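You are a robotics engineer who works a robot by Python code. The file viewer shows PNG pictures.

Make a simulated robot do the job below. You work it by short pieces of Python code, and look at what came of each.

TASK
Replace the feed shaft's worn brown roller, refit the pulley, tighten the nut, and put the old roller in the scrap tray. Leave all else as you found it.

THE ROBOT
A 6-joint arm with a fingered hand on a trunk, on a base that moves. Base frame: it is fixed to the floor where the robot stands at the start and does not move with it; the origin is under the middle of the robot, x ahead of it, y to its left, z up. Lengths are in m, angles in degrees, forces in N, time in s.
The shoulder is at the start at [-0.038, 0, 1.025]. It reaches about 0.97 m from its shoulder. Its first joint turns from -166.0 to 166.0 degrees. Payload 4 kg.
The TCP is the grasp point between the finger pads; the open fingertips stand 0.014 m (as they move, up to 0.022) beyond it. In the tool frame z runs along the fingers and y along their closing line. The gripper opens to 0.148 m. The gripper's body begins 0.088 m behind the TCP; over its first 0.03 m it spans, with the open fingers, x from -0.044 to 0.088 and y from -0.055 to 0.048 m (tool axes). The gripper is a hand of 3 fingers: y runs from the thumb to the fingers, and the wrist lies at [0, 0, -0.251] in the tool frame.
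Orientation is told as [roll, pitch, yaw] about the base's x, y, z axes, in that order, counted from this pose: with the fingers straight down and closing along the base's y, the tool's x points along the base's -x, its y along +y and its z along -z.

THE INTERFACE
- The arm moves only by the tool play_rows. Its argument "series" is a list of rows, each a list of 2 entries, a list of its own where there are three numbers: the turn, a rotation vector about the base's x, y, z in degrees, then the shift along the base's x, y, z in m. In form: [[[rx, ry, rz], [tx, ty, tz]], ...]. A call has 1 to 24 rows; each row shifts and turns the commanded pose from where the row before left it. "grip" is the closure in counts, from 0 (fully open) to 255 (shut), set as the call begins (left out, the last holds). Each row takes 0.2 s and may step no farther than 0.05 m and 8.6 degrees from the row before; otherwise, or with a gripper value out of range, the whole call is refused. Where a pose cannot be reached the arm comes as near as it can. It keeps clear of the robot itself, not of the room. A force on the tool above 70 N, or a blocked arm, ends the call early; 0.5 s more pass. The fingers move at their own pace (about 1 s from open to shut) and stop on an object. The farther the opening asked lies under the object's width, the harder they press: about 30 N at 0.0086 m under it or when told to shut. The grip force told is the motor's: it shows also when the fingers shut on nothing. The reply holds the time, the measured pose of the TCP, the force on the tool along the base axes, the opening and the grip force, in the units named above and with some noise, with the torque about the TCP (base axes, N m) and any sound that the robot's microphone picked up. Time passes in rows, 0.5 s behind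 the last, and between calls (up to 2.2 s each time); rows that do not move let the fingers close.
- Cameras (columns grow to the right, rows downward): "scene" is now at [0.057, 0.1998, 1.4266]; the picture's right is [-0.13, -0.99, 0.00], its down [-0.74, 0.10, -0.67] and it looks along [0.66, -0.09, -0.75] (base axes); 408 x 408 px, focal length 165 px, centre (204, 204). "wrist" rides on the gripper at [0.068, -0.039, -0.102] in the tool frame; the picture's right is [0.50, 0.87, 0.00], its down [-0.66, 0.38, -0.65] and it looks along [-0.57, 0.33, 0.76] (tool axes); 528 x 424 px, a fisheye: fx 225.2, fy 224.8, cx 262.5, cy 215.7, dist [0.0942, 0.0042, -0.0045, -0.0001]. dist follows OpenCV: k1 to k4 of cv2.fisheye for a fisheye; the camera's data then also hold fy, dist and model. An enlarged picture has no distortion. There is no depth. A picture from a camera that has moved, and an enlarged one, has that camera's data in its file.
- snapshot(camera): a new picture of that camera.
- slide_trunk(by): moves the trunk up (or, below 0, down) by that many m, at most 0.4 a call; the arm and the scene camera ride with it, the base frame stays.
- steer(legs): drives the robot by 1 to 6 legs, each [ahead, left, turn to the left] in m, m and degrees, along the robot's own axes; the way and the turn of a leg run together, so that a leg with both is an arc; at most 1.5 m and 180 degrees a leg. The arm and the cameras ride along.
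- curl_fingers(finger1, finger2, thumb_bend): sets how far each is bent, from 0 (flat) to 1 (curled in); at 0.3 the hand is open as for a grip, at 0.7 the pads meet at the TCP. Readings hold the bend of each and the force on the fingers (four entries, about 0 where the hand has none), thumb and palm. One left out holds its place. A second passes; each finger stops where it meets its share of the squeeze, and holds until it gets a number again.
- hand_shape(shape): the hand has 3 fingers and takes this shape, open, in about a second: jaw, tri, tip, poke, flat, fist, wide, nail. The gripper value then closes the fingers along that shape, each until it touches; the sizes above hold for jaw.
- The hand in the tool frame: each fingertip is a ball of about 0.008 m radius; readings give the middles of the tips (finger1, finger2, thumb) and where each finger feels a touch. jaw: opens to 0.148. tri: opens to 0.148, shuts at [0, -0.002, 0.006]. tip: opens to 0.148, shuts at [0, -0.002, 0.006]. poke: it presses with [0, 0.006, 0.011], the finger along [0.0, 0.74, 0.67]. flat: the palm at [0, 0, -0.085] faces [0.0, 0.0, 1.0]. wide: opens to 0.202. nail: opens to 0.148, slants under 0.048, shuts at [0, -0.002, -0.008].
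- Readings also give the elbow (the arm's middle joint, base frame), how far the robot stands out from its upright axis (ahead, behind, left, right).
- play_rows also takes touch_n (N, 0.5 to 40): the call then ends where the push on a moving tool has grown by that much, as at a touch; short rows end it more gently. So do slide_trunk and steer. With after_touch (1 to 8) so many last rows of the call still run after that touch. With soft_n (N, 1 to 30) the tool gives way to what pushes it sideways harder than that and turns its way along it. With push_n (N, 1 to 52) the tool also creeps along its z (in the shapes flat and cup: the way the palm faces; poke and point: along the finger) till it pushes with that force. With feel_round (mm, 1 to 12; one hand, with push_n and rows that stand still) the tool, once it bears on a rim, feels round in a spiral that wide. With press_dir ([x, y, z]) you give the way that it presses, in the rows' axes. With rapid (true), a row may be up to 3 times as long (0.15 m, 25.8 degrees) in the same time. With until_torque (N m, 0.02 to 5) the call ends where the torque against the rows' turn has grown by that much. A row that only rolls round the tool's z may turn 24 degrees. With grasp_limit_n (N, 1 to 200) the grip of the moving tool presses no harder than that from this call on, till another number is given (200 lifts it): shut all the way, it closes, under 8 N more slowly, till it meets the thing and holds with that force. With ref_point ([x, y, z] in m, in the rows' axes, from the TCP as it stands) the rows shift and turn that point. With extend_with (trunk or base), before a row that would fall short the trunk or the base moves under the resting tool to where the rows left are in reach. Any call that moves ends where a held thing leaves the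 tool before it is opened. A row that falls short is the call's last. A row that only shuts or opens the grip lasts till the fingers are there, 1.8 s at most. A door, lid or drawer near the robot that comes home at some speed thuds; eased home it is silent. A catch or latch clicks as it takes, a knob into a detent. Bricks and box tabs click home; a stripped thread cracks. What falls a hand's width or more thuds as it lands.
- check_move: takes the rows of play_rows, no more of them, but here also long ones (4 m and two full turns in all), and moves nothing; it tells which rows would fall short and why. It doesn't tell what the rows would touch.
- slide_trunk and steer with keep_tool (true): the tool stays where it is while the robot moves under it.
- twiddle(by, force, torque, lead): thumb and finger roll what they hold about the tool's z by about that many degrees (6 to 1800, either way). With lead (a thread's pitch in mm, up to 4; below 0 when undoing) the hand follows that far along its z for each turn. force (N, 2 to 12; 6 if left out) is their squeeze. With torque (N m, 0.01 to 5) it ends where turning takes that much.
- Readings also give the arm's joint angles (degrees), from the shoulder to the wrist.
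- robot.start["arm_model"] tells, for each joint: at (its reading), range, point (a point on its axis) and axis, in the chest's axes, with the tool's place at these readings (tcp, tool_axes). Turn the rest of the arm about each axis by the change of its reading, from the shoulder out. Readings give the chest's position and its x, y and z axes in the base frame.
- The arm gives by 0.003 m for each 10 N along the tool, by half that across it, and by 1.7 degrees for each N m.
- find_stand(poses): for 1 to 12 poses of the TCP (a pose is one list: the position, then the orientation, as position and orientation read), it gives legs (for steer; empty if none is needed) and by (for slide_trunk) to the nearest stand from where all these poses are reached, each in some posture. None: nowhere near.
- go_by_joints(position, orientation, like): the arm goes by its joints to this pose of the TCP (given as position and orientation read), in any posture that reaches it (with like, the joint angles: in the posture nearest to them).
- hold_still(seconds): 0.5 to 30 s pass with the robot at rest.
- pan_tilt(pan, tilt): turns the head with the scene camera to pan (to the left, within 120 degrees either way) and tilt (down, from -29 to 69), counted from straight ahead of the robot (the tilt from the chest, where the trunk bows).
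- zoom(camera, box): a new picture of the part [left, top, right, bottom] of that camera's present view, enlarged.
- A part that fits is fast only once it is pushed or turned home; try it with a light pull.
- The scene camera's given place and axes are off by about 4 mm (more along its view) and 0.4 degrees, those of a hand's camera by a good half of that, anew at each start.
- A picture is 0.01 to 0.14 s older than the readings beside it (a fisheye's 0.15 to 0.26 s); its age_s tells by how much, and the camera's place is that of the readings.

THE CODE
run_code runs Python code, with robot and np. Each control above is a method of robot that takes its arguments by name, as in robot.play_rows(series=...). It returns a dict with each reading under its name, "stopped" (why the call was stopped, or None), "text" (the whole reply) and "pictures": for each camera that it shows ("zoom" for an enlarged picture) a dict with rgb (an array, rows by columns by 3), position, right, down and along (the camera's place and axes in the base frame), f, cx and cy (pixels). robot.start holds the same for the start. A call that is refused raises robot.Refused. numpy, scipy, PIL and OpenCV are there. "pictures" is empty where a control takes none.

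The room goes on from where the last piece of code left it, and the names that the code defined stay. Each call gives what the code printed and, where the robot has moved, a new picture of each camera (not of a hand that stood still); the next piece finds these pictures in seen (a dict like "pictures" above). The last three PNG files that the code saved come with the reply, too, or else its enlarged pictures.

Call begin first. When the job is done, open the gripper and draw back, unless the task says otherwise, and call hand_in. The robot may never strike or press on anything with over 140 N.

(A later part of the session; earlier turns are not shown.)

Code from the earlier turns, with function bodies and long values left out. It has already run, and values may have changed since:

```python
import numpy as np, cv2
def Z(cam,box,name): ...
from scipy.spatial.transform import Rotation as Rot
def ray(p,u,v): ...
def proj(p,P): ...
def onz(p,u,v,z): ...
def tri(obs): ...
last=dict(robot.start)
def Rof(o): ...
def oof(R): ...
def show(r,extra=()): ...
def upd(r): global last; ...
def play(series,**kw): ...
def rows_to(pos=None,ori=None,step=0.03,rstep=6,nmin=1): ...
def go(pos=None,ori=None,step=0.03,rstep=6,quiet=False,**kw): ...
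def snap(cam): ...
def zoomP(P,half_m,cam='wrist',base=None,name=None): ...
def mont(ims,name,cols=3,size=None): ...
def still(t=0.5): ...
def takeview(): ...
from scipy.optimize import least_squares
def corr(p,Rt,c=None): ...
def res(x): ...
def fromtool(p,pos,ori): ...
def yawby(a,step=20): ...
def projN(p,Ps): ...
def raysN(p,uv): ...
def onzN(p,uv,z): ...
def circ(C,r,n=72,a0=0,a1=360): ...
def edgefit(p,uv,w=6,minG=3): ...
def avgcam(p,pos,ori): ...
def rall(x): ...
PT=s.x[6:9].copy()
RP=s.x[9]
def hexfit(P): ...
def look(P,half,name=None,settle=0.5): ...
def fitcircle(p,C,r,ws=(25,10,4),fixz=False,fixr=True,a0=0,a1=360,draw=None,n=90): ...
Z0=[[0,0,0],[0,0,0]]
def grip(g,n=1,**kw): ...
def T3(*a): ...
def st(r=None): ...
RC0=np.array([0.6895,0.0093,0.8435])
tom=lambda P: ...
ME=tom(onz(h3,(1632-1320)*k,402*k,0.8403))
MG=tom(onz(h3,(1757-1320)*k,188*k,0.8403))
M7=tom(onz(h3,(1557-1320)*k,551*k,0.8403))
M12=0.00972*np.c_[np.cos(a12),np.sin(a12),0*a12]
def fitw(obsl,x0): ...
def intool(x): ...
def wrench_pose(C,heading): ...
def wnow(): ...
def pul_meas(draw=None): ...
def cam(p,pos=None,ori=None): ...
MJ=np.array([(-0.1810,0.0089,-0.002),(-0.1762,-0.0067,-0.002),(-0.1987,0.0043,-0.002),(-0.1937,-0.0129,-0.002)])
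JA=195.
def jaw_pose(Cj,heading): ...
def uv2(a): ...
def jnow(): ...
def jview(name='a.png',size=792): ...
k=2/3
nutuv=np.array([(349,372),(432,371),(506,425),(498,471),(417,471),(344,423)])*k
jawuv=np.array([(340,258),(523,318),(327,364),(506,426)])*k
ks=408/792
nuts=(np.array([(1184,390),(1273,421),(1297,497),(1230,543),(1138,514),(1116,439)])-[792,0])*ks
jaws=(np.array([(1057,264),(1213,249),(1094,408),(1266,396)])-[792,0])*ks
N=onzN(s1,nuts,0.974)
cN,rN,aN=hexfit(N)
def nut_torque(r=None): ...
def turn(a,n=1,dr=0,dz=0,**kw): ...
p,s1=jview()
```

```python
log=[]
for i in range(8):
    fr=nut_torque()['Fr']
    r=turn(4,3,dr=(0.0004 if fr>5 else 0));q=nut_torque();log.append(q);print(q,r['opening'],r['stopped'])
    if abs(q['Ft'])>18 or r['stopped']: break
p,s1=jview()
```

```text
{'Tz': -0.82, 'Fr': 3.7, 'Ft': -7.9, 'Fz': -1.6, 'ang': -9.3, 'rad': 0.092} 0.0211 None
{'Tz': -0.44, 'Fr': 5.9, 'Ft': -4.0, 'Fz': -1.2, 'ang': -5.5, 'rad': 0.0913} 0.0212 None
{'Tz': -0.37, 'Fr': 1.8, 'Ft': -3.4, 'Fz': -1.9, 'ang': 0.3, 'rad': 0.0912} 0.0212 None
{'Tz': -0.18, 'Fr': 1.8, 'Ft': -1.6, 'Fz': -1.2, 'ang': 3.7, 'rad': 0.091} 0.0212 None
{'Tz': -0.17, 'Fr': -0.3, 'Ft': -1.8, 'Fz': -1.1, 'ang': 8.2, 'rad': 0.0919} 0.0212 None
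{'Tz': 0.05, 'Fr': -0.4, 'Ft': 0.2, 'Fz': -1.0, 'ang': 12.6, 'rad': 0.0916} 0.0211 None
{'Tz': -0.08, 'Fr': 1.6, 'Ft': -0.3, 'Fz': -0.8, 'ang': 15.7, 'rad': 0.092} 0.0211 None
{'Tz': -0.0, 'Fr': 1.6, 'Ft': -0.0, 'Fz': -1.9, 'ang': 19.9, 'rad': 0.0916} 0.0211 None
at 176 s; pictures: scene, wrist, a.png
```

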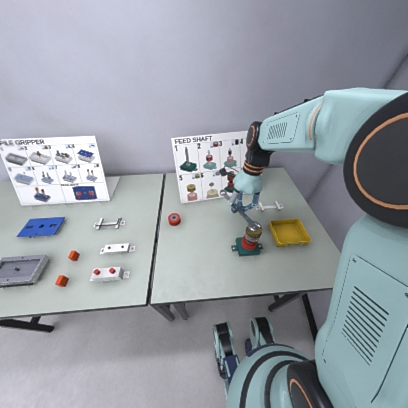

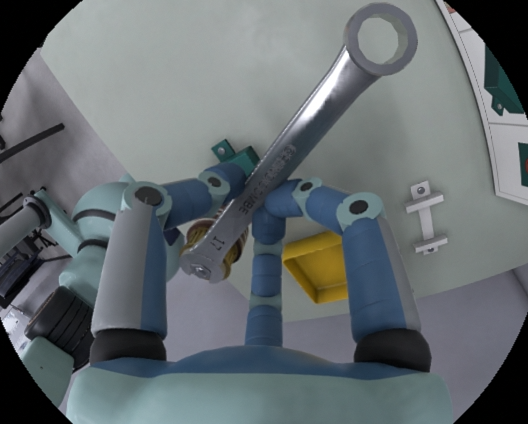

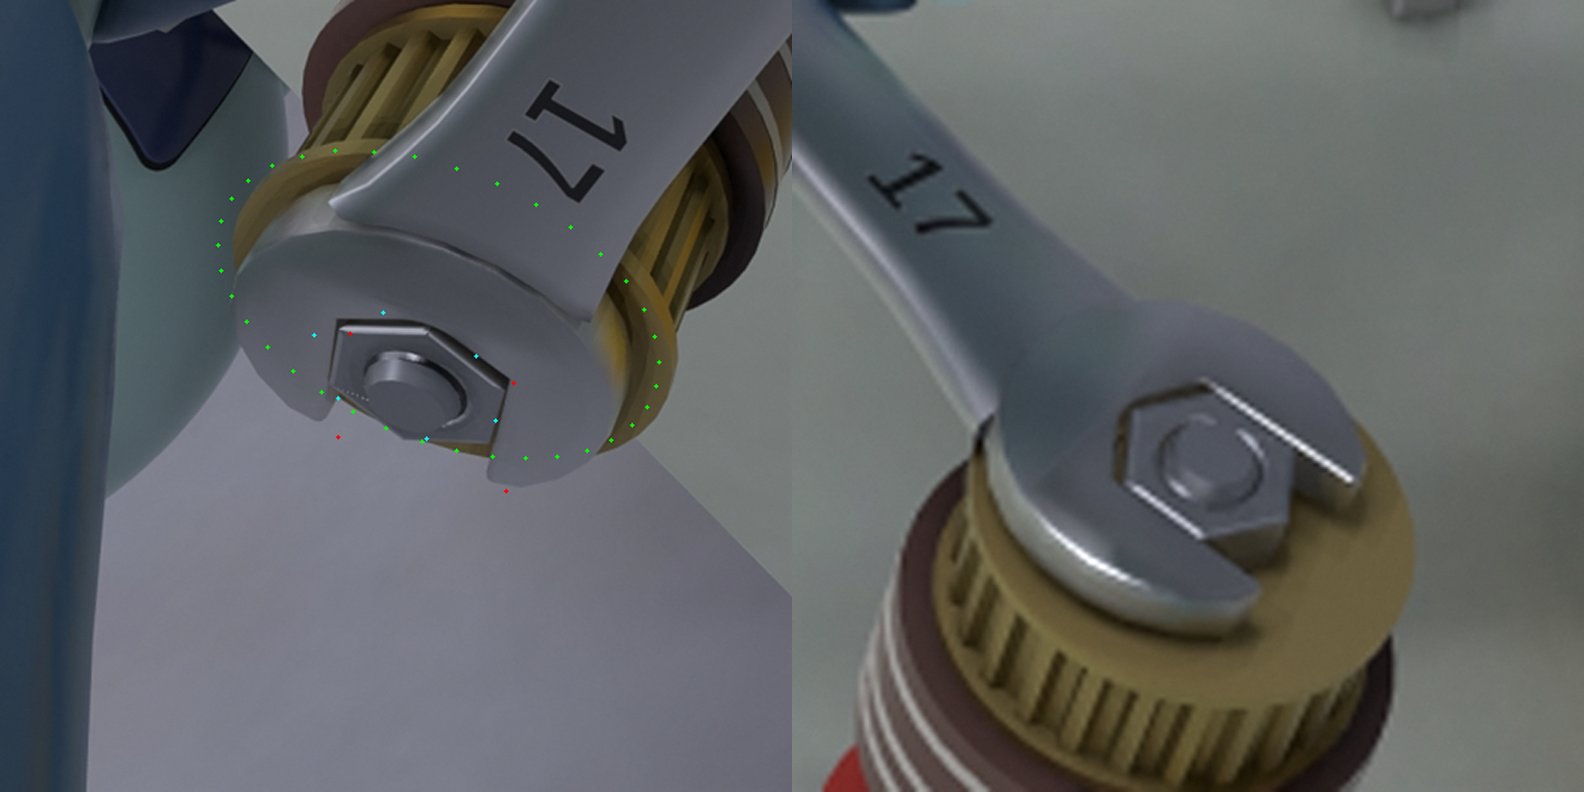

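```python
r=turn(9,4);print(nut_torque())
Hn=jnow()[1][0];print(Hn)
r=play([[[0,0,0],-0.002*uv2(Hn+JA)]]*14,touch_n=6);st()
play([[[0,0,0],[0,0,0.01]]]*5)
still();st()
c=cam(robot.zoom(camera='wrist',box=[335,0,425,90])['pictures']['zoom'])
a=cam(robot.zoom(camera='wrist',box=[170,110,330,290])['pictures']['zoom'])
mont([c,a],'a.png',size=792)
```

```text
{'Tz': 0.08, 'Fr': 1.3, 'Ft': 0.7, 'Fz': -0.8, 'ang': 29.3, 'rad': 0.0907}
33.32003781635148
pos [0.5924, 0.1545, 0.9719] [-10.7, -3.4, -146.7] F [-0.6, 0.0, -1.3] T [0.04, 0.01, 0.02] op 0.0211 29.8 ff [0.1, 0.1, 0.1, 0.1, 30.2, 0.0] tips [[0.0041, 0.0092, 0.0001], [-0.0064, 0.0083, 0.0013], [0.0006, -0.0177, 0.0054]] touch [None, None, [0.0001, -0.014, 0.0048]] None
pos [0.593, 0.1552, 1.0206] [-10.7, -3.3, -146.7] F [-0.05, 0.15, -1.77] T [0.02, 0.0, -0.01] op 0.0211 30.1 ff [0.0, 0.1, 0.0, 0.0, 30.3, 0.0] tips [[0.0041, 0.0092, 0.0001], [-0.0064, 0.0083, 0.0013], [0.0006, -0.0177, 0.0054]] touch [None, None, [0.0002, -0.0141, 0.0058]] None
at 182 s; pictures: scene, wrist, a.png
```

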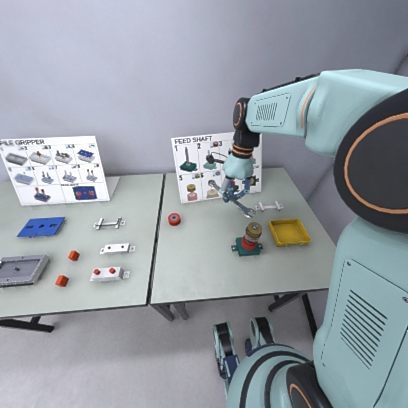

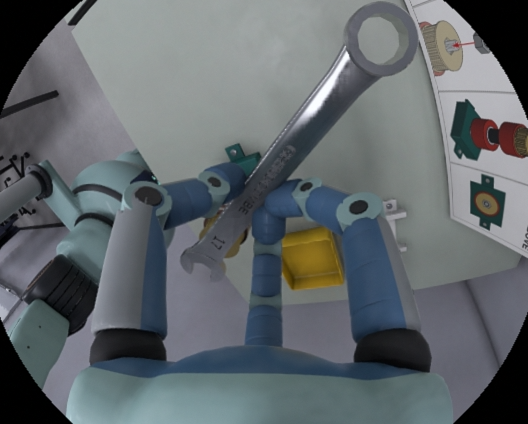

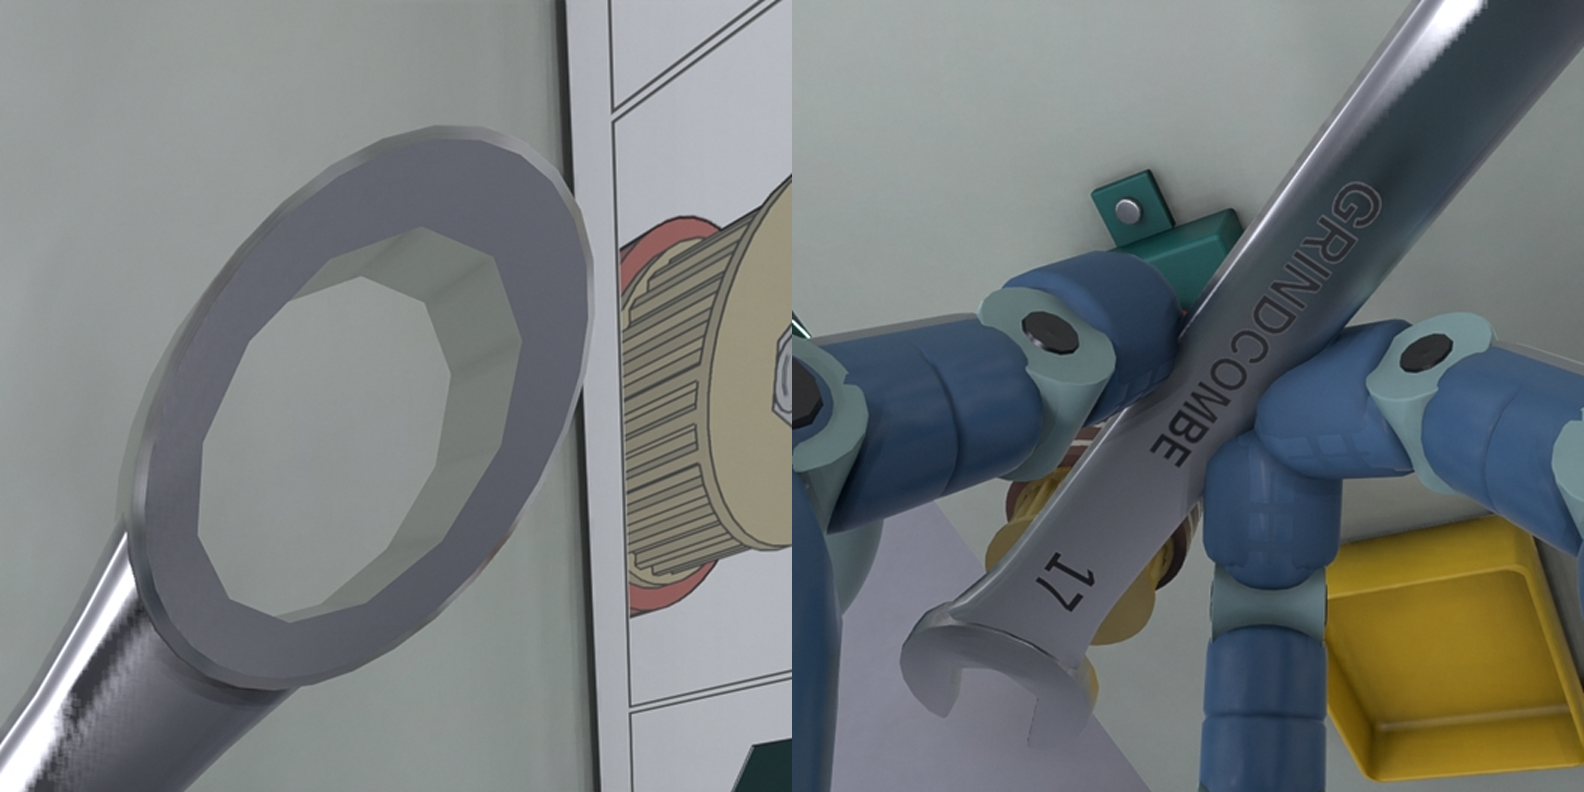

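```python
k=2/3
uvc=np.array([(422,226),(494,256),(522,342),(502,446),(444,542),(365,604),(289,622),(229,600),(197,539),(203,443),(249,337),(330,259)])*k
uvb=np.array([(360,276),(425,302),(451,376),(436,467),(387,553)])*k
MB=M12[[0,1,2,3,4]]-[0,0,0.0113]
C,R=wnow()
t=fitw([(c,M12,uvc,1),(c,MB,uvb,1),(a,[MG,ME,M7,MJ[0],MJ[1]],(np.array([(1361,204),(1172,451),(1070,612),(959,668),(1037,698)])-[792,0])*k,0.7)],np.r_[C,Rot.from_matrix(R).as_rotvec()])
print(t.x[:3],Rot.from_rotvec(t.x[3:]).as_euler('ZYX',degrees=True),t.fun.std(),t.fun[-10:],intool(t.x)[0])
wp,wR=intool(t.x)
pos,ori=wrench_pose(RC0+[-0.06,0,0.18],86.5);go(pos,ori,step=0.02,rstep=5)
pos,ori=wrench_pose(RC0+[0,0,0.10],86.5);go(pos,ori,step=0.02,rstep=5)
pos,ori=wrench_pose(RC0+[0,0,0.012],86.5);go(pos,ori,step=0.02,rstep=5);still();st();print(wnow()[0])
mont([zoomP([0.683,-0.085,0.845],0.12,cam='scene')],'a.png',size=792)
```

```text
[0.6709 0.2081 1.0292] [31.7161 -1.4121  0.0983] 1.2017396662078121 [-3.0917  1.3878  0.1841  2.2234  2.2695  0.1356 -2.138  -0.2147 -0.9919
 -1.863 ] [ 0.0935 -0.004  -0.0135]
{'clock': 185.1, 'position': [0.6297, -0.0855, 1.018], 'orientation': [-10.8, -4.6, -92.1], 'wrist_force': [0.9, 0.2, -2.1], 'torque': [-0.02, 0.0, 0.05], 'opening': 0.0211, 'grip_force': 30.4, 'stopped': None}
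{'clock': 186.7, 'position': [0.6849, -0.086, 0.9383], 'orientation': [-10.5, -4.7, -91.8], 'wrist_force': [0.5, 0.4, -1.7], 'torque': [0.0, -0.04, 0.02], 'opening': 0.0211, 'grip_force': 29.8, 'stopped': None}
{'clock': 188.0, 'position': [0.6861, -0.084, 0.847], 'orientation': [-10.5, -4.7, -91.8], 'wrist_force': [0.0, 0.5, -1.3], 'torque': [0.03, 0.04, 0.04], 'opening': 0.0211, 'grip_force': 30.2, 'stopped': None}
pos [0.6849, -0.0846, 0.8477] [-10.5, -4.7, -91.8] F [0.04, 0.11, -1.18] T [0.0, 0.01, 0.03] op 0.0211 29.6 ff [0.0, 0.1, 0.0, 0.0, 30.1, 0.0] tips [[0.0041, 0.0092, 0.0001], [-0.0064, 0.0083, 0.0013], [0.0006, -0.0177, 0.0054]] touch [None, None, [-0.0001, -0.014, 0.005]] None
[0.6864 0.0098 0.854 ]
at 189 s; pictures: scene, wrist, a.png
```

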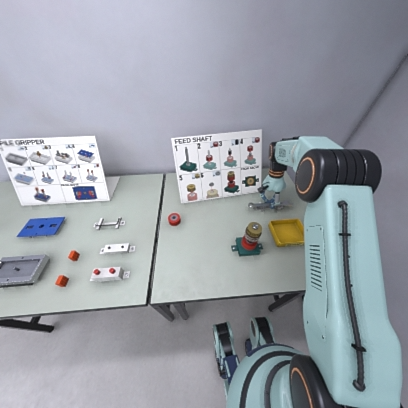

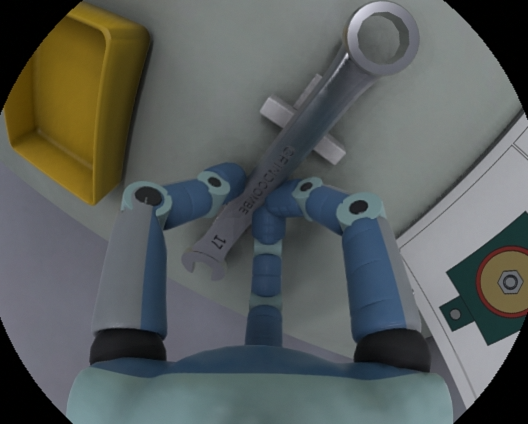

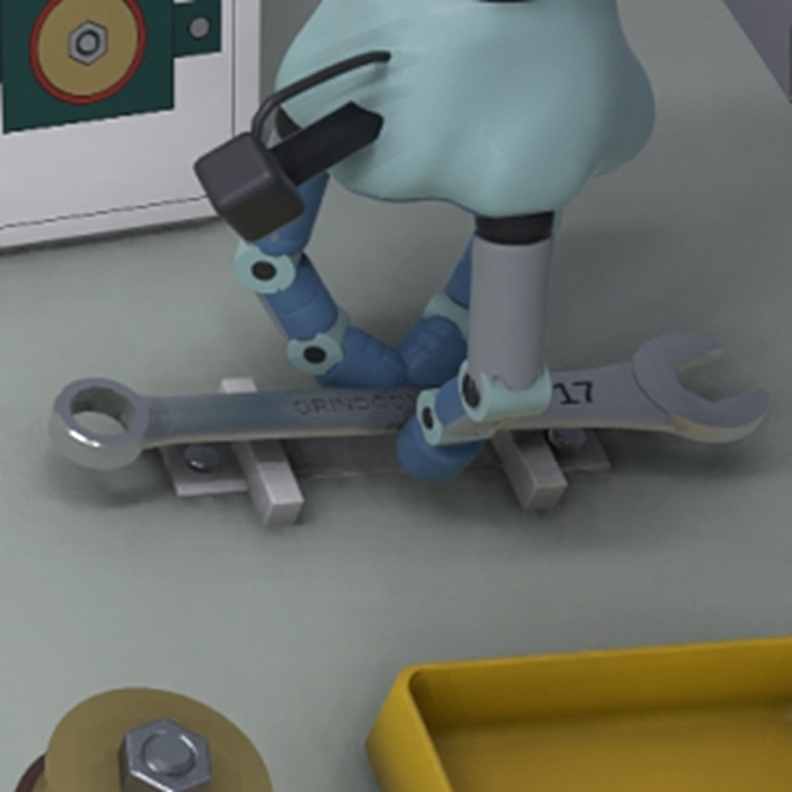

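```python
play([[[0,0,0],[0.002,-0.0003,0]]])
r=play([[[0,0,0],[0,0,-0.001]]]*16,touch_n=2.5);st();print(wnow()[0])
for g in (222,208,198): r=grip(g);st()
r=play([[[0,0,0],[0,0,0.005]]]*8,touch_n=4);st()
go([0.688,-0.087,0.90],[0,0,-93.6],grip=185)
hh=look([0.683,-0.085,0.84],0.06);mont([hh,zoomP([0.683,-0.085,0.845],0.12,cam='scene')],'a.png',size=660)
```

```text
pos [0.6901, -0.0856, 0.8366] [-10.5, -4.7, -91.8] F [0.3, -0.7, -0.1] T [0.01, 0.0, 0.01] op 0.0211 29.9 ff [0.0, 0.0, 0.0, 0.0, 30.3, 0.1] tips [[0.0041, 0.0092, 0.0001], [-0.0064, 0.0083, 0.0013], [0.0006, -0.0177, 0.0054]] touch [None, None, [0.0004, -0.0137, 0.005]] stopped in row 13: the force on the tool changed by as much as was asked; the commanded pose now lies on the row's line, as far along as the tool got
[0.6916 0.0088 0.8429]
pos [0.6901, -0.0852, 0.8374] [-10.5, -4.7, -91.8] F [0.9, -0.23, 0.59] T [-0.02, 0.01, -0.02] op 0.0208 8.0 ff [13.1, 12.7, 0.0, 0.0, 12.4, 0.0] tips [[0.0052, 0.0079, 0.0007], [-0.0062, 0.0082, 0.0015], [0.0003, -0.0205, 0.0061]] touch [[0.0018, 0.006, 0.0016], [-0.0032, 0.0059, 0.0019], [0.0007, -0.0151, 0.0047]] None
pos [0.6896, -0.0836, 0.8356] [-10.5, -4.7, -91.8] F [0.55, -0.14, 1.21] T [-0.02, 0.03, 0.03] op 0.0268 0.1 ff [0.2, 0.3, 0.1, 0.1, 0.1, 0.0] tips [[0.0085, 0.0114, 0.001], [-0.0084, 0.0093, 0.0026], [0.0014, -0.0235, 0.0059]] touch [None, [-0.009, 0.0028, 0.0032], None] None
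pos [0.6894, -0.0853, 0.8384] [-10.8, -4.8, -91.8] F [0.26, -0.7, 1.19] T [0.03, -0.02, -0.04] op 0.0333 0.2 ff [4.2, 0.0, 0.0, 0.0, 0.0, 0.0] tips [[0.0196, 0.0107, 0.0046], [-0.0206, 0.0122, 0.0053], [-0.0004, -0.024, 0.0062]] touch [[0.0226, 0.0163, 0.009], None, None] None
pos [0.6879, -0.0867, 0.877] [-10.9, -4.8, -91.7] F [-0.6, -0.1, -0.3] T [-0.04, -0.02, -0.03] op 0.0339 0.1 ff [0.0, 0.0, 0.0, 0.0, 0.1, 0.0] tips [[0.0221, 0.0129, 0.0058], [-0.0206, 0.0122, 0.0053], [-0.0004, -0.024, 0.0062]] touch None None
{'clock': 197.9, 'position': [0.6886, -0.087, 0.8999], 'orientation': [0.1, 0.0, -93.9], 'wrist_force': [-0.2, 0.2, 0.1], 'torque': [-0.04, 0.01, 0.02], 'opening': 0.0416, 'grip_force': 0.0, 'stopped': None}
at 198 s; pictures: scene, wrist, a.png
```

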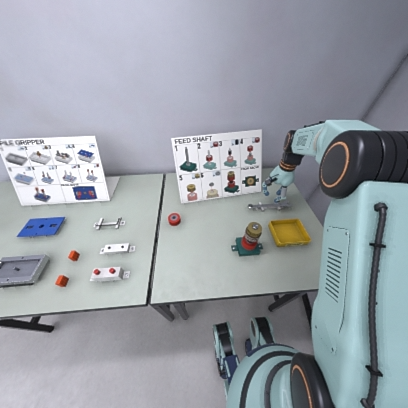

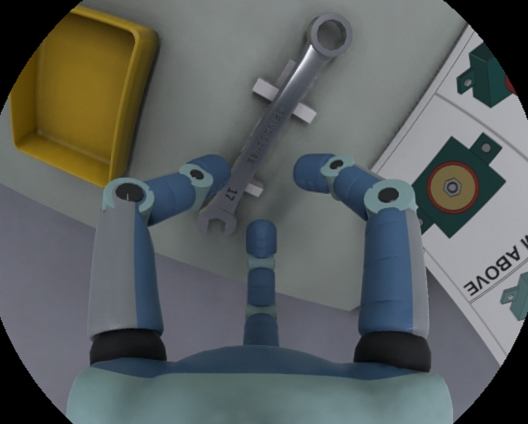

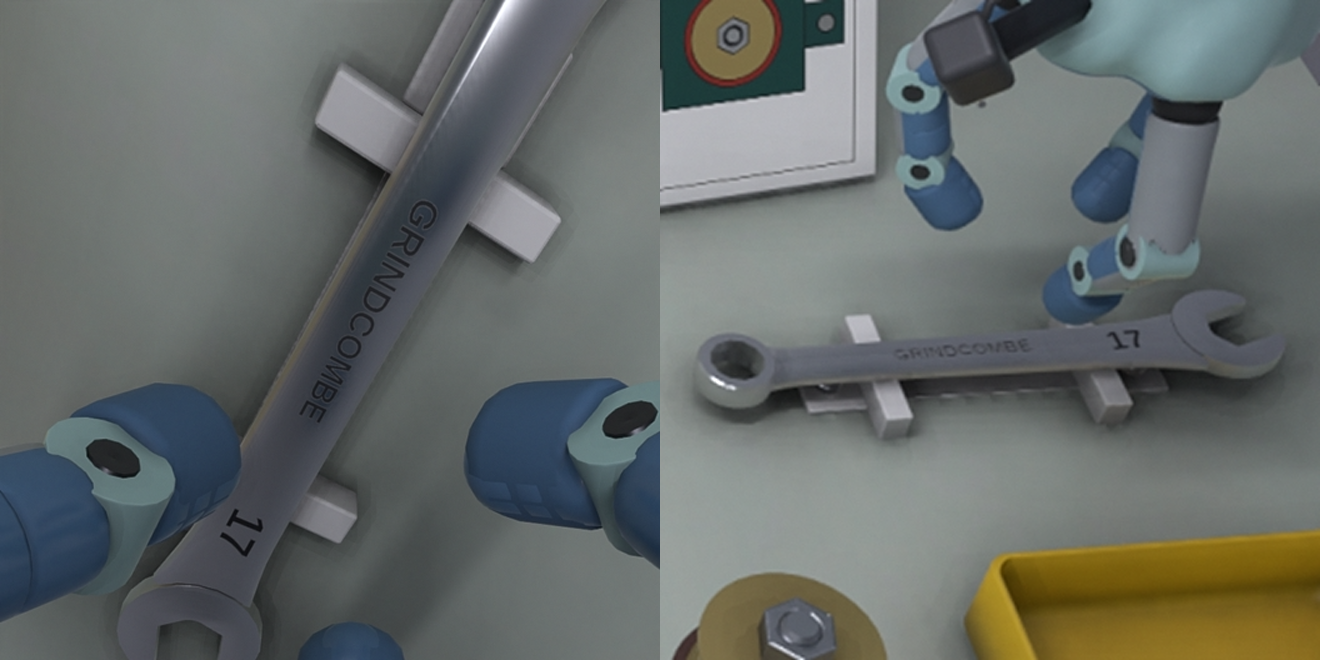

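```python
go([0.66,-0.07,1.03],None,quiet=True)
upd(robot.hand_shape(shape='tip'))
go([PT[0],PT[1],1.02],[0,0,-14],rstep=8,grip=150)
def pul_here(C=None,r=None,draw=None,**kw):
    C=PT if C is None else C
    p=look(C,0.036);X,rr,e=fitcircle(p,C,RP if r is None else r,draw=draw,**kw);return X,p
ims=[];X,p=pul_here(draw=ims);print(X,last['position'],last['orientation'])
mont(ims,'a.png',size=792)
```

```text
{'clock': 203.1, 'position': [0.4902, 0.0886, 1.0187], 'orientation': [-0.3, -0.1, -13.7], 'wrist_force': [0.2, 0.9, -0.8], 'torque': [0.0, -0.01, -0.01], 'opening': 0.0601, 'grip_force': 0.1, 'stopped': None}
[0.4941 0.0878 0.9645] [0.4905, 0.0884, 1.0188] [-0.1, 0.0, -13.8]
at 204 s; pictures: scene, wrist, a.png
```

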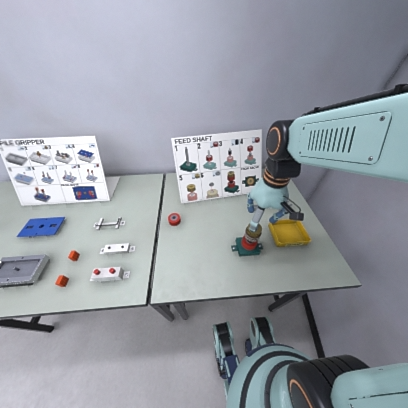

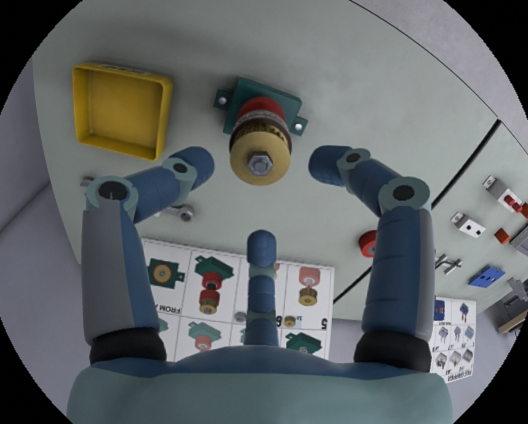

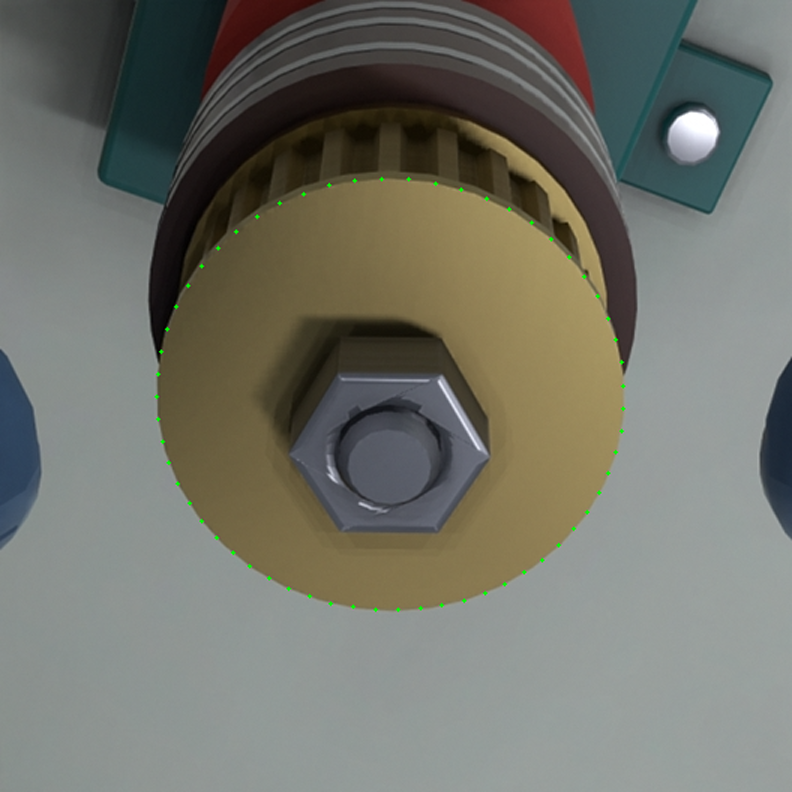

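```python
def servo(pos,ori=None,tol=0.0006,n=5,gain=0.6):
    for i in range(n):
        d=np.array(pos)-last['position']
        rv=np.zeros(3) if ori is None else np.degrees(Rot.from_matrix(Rof(ori)@Rof(last['orientation']).T).as_rotvec())
        if np.linalg.norm(d)<tol and np.linalg.norm(rv)<0.4: break
        play([[rv*0.8,d*gain],Z0])
    print('servo',i,last['position'],last['orientation'])
go([PT[0],PT[1],0.998],[0,0,-14],step=0.01,grip=207);servo([PT[0],PT[1],0.998],[0,0,-14])
ims=[];X,p=pul_here(draw=ims,fixz=True);print(X-last['position'])
r=play([[[0,0,0],[0,0,-0.001]]]*24,touch_n=1.5);st()
still();st()
ims.append(look(PT,0.036));ims.append(zoomP(PT+[0,0,0.01],0.04,cam='scene'));mont(ims,'a.png',size=528)
```

```text
{'clock': 204.7, 'position': [0.4957, 0.0879, 1.0013], 'orientation': [-0.1, 0.0, -13.8], 'wrist_force': [-0.8, -0.5, 1.2], 'torque': [0.0, 0.0, 0.01], 'opening': 0.0269, 'grip_force': 0.0, 'stopped': None}
servo 4 [0.4938, 0.0879, 0.9974] [0.0, 0.0, -13.9]
[-0.0004 -0.     -0.0313]
pos [0.4929, 0.0858, 0.9778] [0.0, 0.0, -13.9] F [-0.6, 0.5, 0.7] T [0.02, -0.01, -0.03] op 0.028 0.0 ff [0.1, 0.3, 0.1, 0.0, 0.0, 0.0] tips [[0.0192, 0.01, 0.0065], [-0.0192, 0.0107, 0.0066], [0.0005, -0.0214, 0.0066]] touch None stopped in row 22: the force on the tool changed by as much as was asked; the commanded pose now lies on the row's line, as far along as the tool got
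pos [0.4929, 0.0871, 0.9779] [0.0, 0.0, -13.9] F [0.03, 0.28, 0.08] T [0.02, 0.03, -0.02] op 0.028 0.0 ff [0.0, 0.1, 0.0, 0.0, 0.0, 0.1] tips [[0.0192, 0.01, 0.0065], [-0.0192, 0.0107, 0.0066], [0.0005, -0.0214, 0.0066]] touch None None
at 214 s; pictures: scene, wrist, a.png
```

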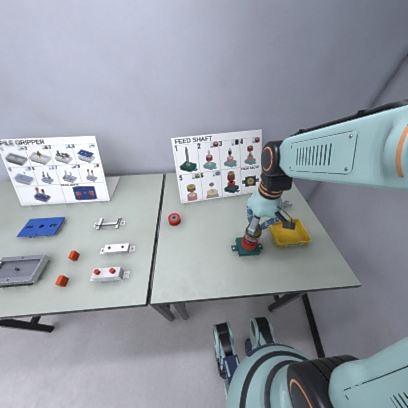

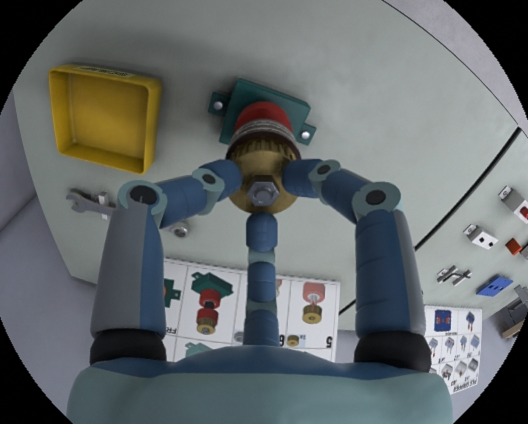

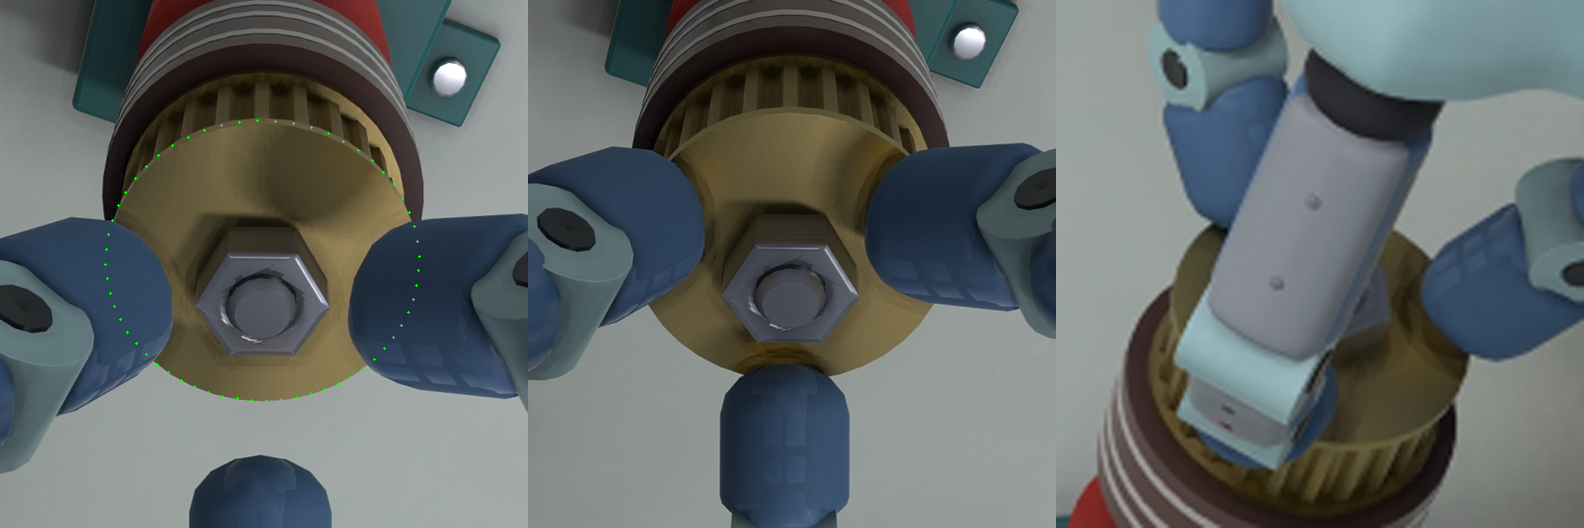

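```python
r=upd(robot.twiddle(by=-360,force=5,lead=-1.5));print(r['text'])
ims=[look(PT+[0,0,0.004],0.03),zoomP(PT+[0,0,0.01],0.04,cam='scene')];mont(ims,'a.png',size=660)
```

```text
clock: 243.0
position: [0.4942, 0.0885, 0.9891]
orientation: [0.9, 0.3, -14.2]
wrist_force: [-0.1, 0.5, -0.1]
torque: [0.0, 0.0, 0.0]
opening: 0.0003
grip_force: 5.5
shape: tip
bend: [0.7, 0.7, 0.7]
finger forces: [0.0, 0.0, 0.0, 0.0, 0.0, 0.0]
fingertips: [[0.0068, 0.0038, 0.0075], [-0.0072, 0.0044, 0.0061], [-0.0001, -0.0072, 0.0064]]
joint angles: [1.6, -6.3, 0.0, 118.2, 1.3, 57.3, -78.6]
elbow: [0.1808, 0.0993, 1.3964]
trunk travel left (down, up): [-0.175, 0.142]
robot x, y, heading: [0.1483, 0.0992, -0.4]
stands out: [0.393, 0.313, 0.344, 0.26]
chest position: [0.0863, 0.0989, 1.0311]
chest axes: [[0.9822, -0.0095, -0.1876], [0.0097, 1.0, 0.0], [0.1876, -0.0018, 0.9822]]
head pan, tilt: [-7.4, 48.3]
fingers rolled: -360.0
strokes: 3
stopped: the grip shut on nothing
at 244 s; pictures: scene, wrist, a.png
```

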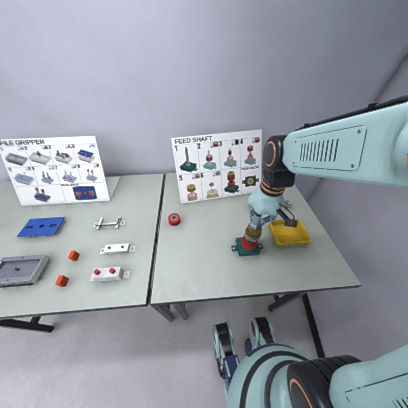

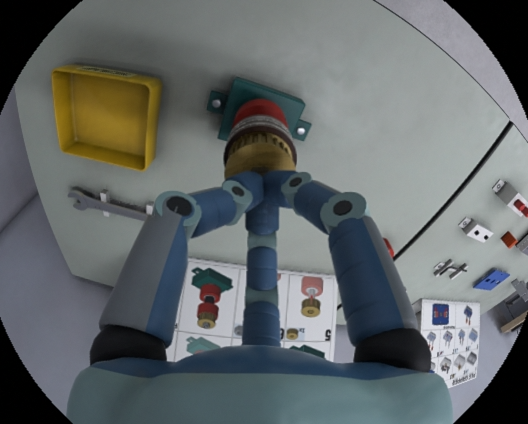

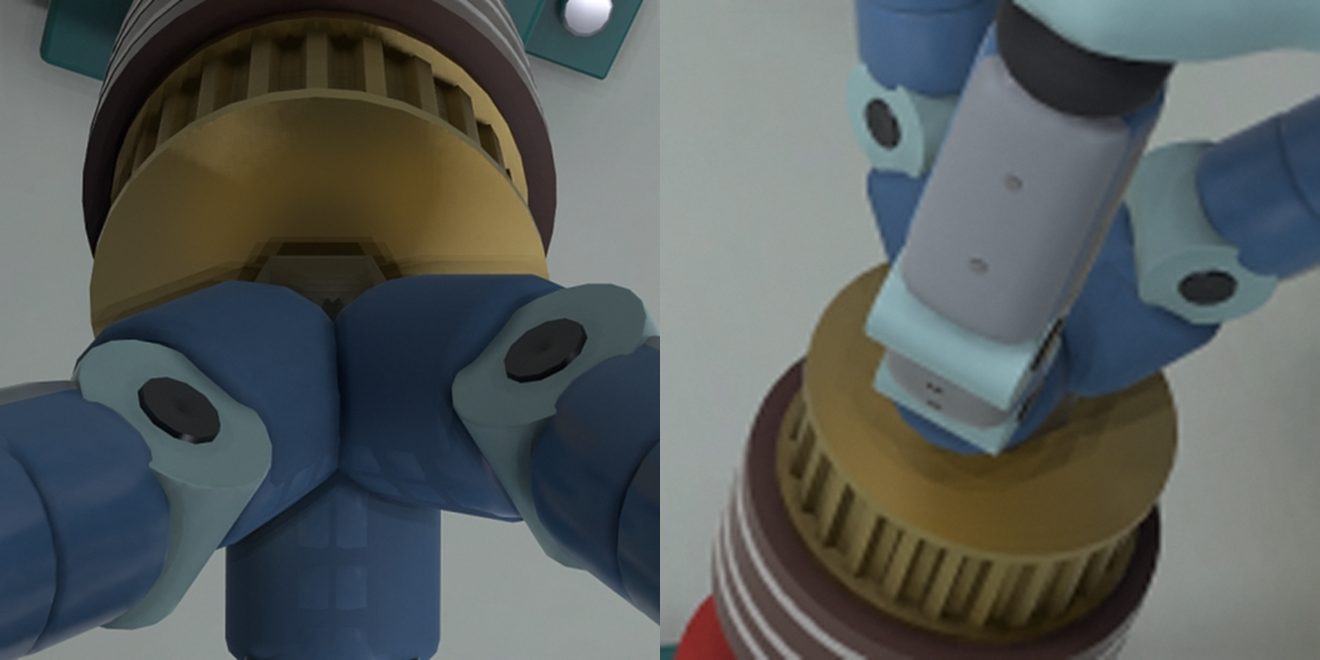

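```python
play([[[0,0,0],[0,0,0.004]]]);grip(190)
p=look(PT+[0,0,0.004],0.025);ims=[p,zoomP(PT+[0,0,0.005],0.03,cam='scene')];mont(ims,'a.png',size=792);st()
```

```text
pos [0.494, 0.0876, 0.9942] [0.7, 0.2, -14.2] F [-0.33, -0.29, -0.24] T [-0.04, 0.03, 0.01] op 0.0375 0.1 ff [0.0, 0.2, 0.0, 0.0, 0.1, 0.1] tips [[0.0233, 0.0132, 0.0054], [-0.0229, 0.0138, 0.006], [0.0006, -0.0267, 0.006]] touch None None
at 246 s; pictures: scene, wrist, a.png
```

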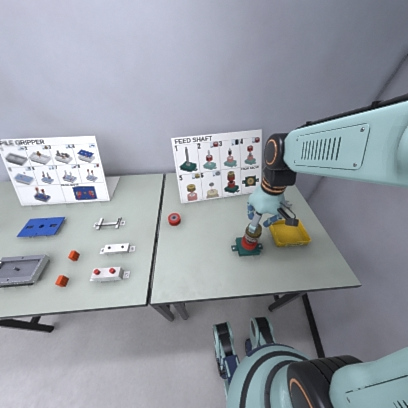

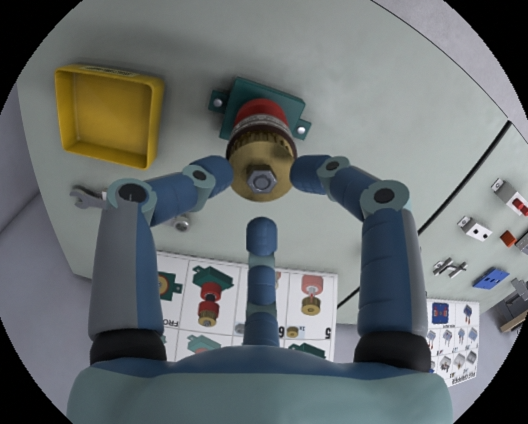

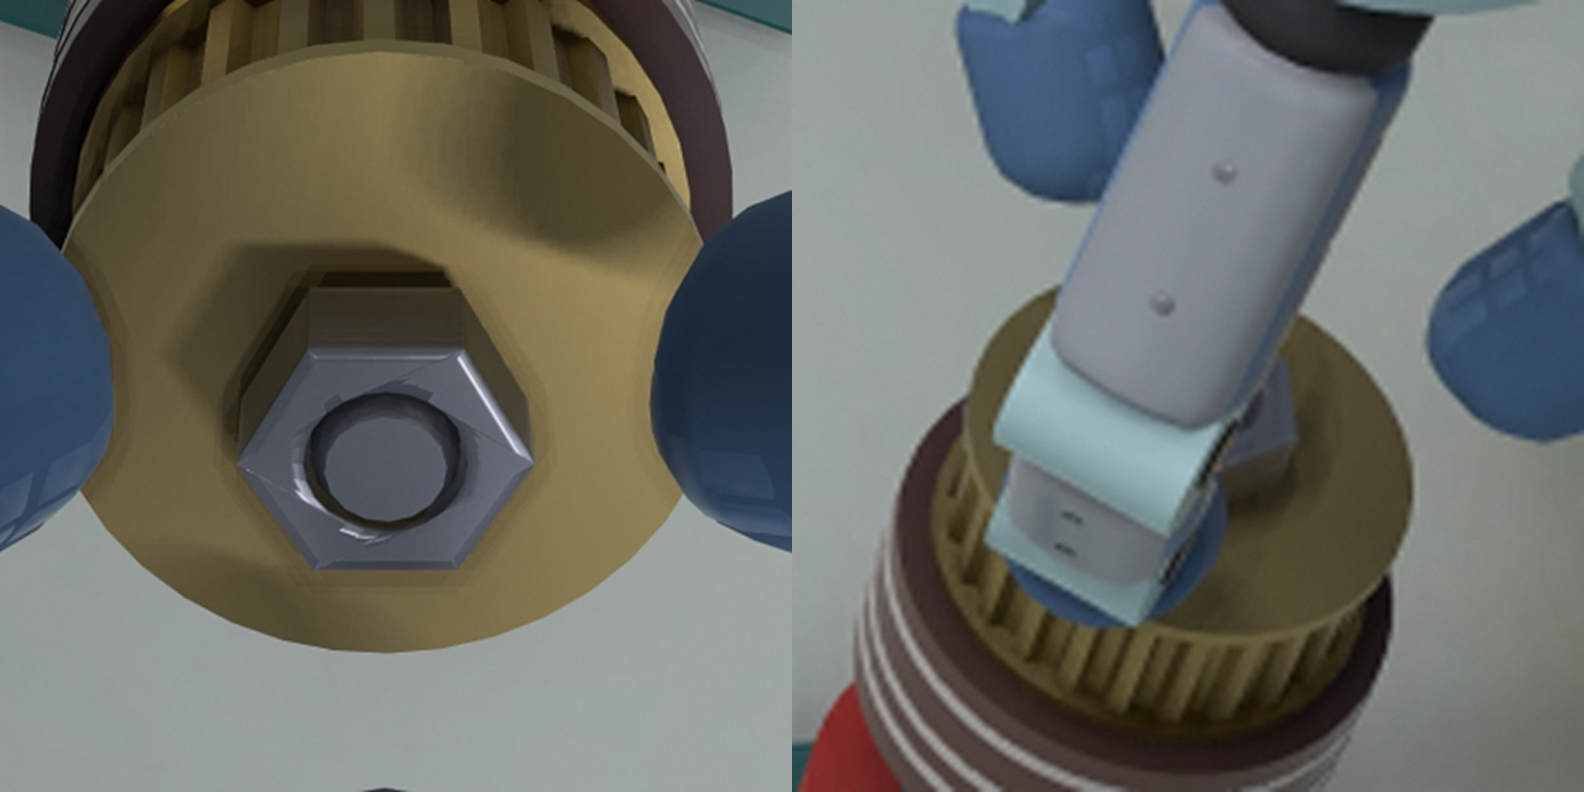

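```python
X,_,e=fitcircle(p,PT,RP,fixz=True);print(X,e)
def z_on_axis(p,uv,X):
    f=lambda z:onzN(p,uv,z[0]).mean(0)[:2]-X[:2]
    t=least_squares(f,[0.975]);return t.x[0],t.fun,hexfit(onzN(p,uv,t.x[0]))
print(z_on_axis(p,np.array([(309,349),(462,350),(535,463),(460,569),(315,569),(236,465)])*2/3,X))
print('stud',z_on_axis(p,np.array([(385,469)])*2/3,X)[0])
grip(207);servo([PT[0],PT[1],0.985],[0,0,-14]);servo([PT[0],PT[1],0.9785],[0,0,-14],tol=0.0008);st()
r=upd(robot.twiddle(by=-720,force=7,lead=-1.5));print(r['text'])
ims=[look(PT+[0,0,0.004],0.03),zoomP(PT+[0,0,0.01],0.04,cam='scene')];mont(ims,'a.png',size=660)
```

```text
[0.4944 0.0879 0.9661] 0.06921896997542573
(np.float64(0.9762139390005398), array([ 0., -0.]), (array([0.4944, 0.0879, 0.9762]), np.float64(0.009776153887907526), np.float64(46.124824864342024)))
stud 0.9768468975712032
servo 4 [0.4937, 0.0888, 0.9847] [0.2, -0.1, -14.2]
servo 4 [0.4937, 0.0863, 0.9792] [-0.1, 0.1, -14.3]
pos [0.4937, 0.0863, 0.9792] [-0.1, 0.1, -14.3] F [0.4, 0.3, -0.1] T [0.0, 0.03, 0.02] op 0.027 0.1 ff [0.0, 0.0, 0.0, 0.0, 0.0, 0.0] tips [[0.0176, 0.0113, 0.0063], [-0.0181, 0.0105, 0.0061], [-0.0003, -0.0219, 0.0061]] touch None None
clock: 308.9
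position: [0.4938, 0.0892, 0.9899]
orientation: [0.5, 0.0, -13.7]
wrist_force: [0.3, 0.5, -0.2]
mean force: [-0.13, 0.07, 0.08]
torque: [0.0, 0.0, -0.05]
opening: 0.0193
grip_force: 0.1
shape: tip
bend: [0.65, 0.65, 0.65]
finger forces: [0.0, 0.1, 0.0, 0.0, 0.0, 0.1]
fingertips: [[0.0154, 0.0088, 0.0058], [-0.0147, 0.009, 0.0054], [0.0005, -0.0184, 0.0063]]
joint angles: [1.3, -6.4, 0.0, 118.2, 0.9, 57.3, -78.6]
elbow: [0.1832, 0.0963, 1.3957]
trunk travel left (down, up): [-0.175, 0.142]
robot x, y, heading: [0.1483, 0.0992, -0.4]
stands out: [0.4, 0.313, 0.344, 0.26]
chest position: [0.0863, 0.0989, 1.0311]
chest axes: [[0.9822, -0.0095, -0.1876], [0.0097, 1.0, 0.0], [0.1876, -0.0018, 0.9822]]
head pan, tilt: [-7.4, 48.3]
fingers rolled: -720.0
strokes: 5
at 309 s; pictures: scene, wrist, a.png
```

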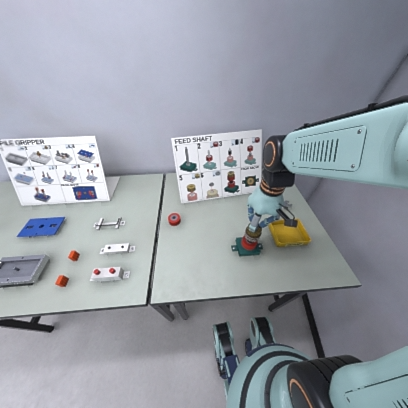

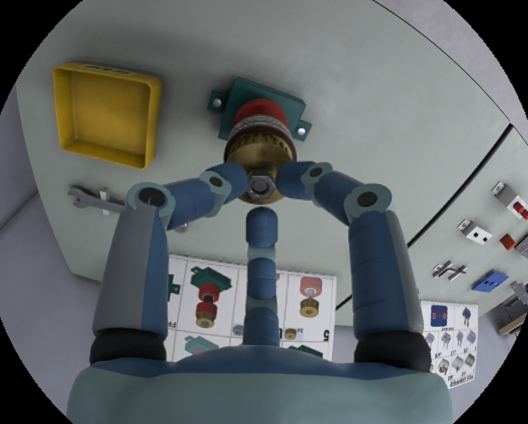

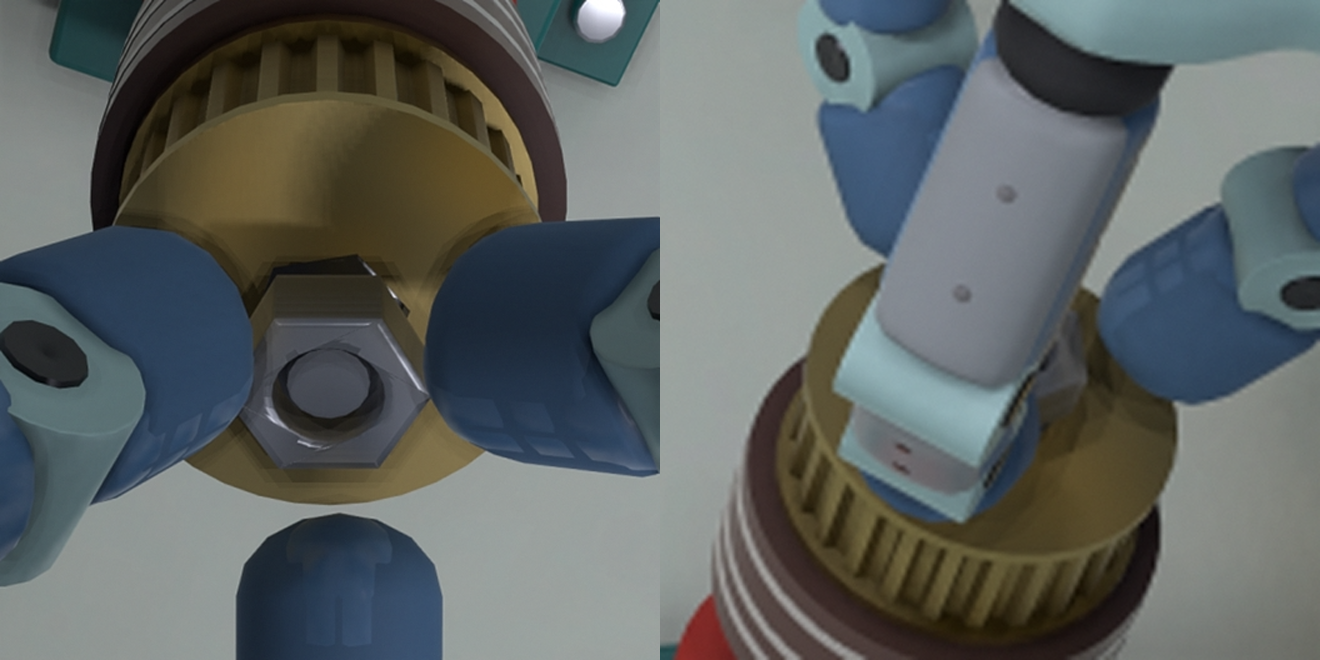

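```python
p=ims[0];X,_,e=fitcircle(p,PT,RP,fixz=True,ws=(10,4));print(X,e)
print(z_on_axis(p,np.array([(276,318),(383,318),(431,398),(380,468),(282,468),(229,398)])*0.8,X))
grip(207);servo([PT[0],PT[1],0.979],[0,0,-14],tol=0.0008);st()
r=upd(robot.twiddle(by=-360,force=8,lead=-1.5));st();print(r['text'][-120:])
ims=[look(PT+[0,0,0.008],0.03),zoomP(PT+[0,0,0.01],0.04,cam='scene')];mont(ims,'a.png',size=660)
```

```text
[0.4936 0.0881 0.9661] 0.06658722940353773
(np.float64(0.9793560099794626), array([-0.    ,  0.0001]), (array([0.4936, 0.0882, 0.9794]), np.float64(0.009633264216043902), np.float64(46.47818772284377)))
servo 4 [0.494, 0.0881, 0.9791] [0.1, 0.0, -14.2]
pos [0.494, 0.0881, 0.9791] [0.1, 0.0, -14.2] F [-0.8, -0.2, 0.1] T [0.03, -0.02, -0.01] op 0.0273 0.2 ff [0.1, 0.1, 0.1, 0.0, 0.0, 0.1] tips [[0.0194, 0.0106, 0.006], [-0.0189, 0.0112, 0.006], [-0.0003, -0.0217, 0.0057]] touch None None
pos [0.4958, 0.0879, 0.9839] [0.1, 0.0, -14.1] F [0.1, 0.9, 0.0] T [0.0, -0.03, -0.02] op 0.0139 5.7 ff [6.1, 5.1, 0.0, 0.1, 5.7, 0.0] tips [[0.0122, 0.0067, 0.0056], [-0.0127, 0.0067, 0.0053], [-0.0003, -0.0136, 0.0054]] touch [[0.0065, 0.0043, 0.0055], [-0.0075, 0.0034, 0.0049], [-0.0001, -0.008, 0.0058]] it has come off its thread and is still held
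2]]
head pan, tilt: [-7.4, 48.3]
fingers rolled: -360.0
strokes: 3
stopped: it has come off its thread and is still held
at 343 s; pictures: scene, wrist, a.png
```

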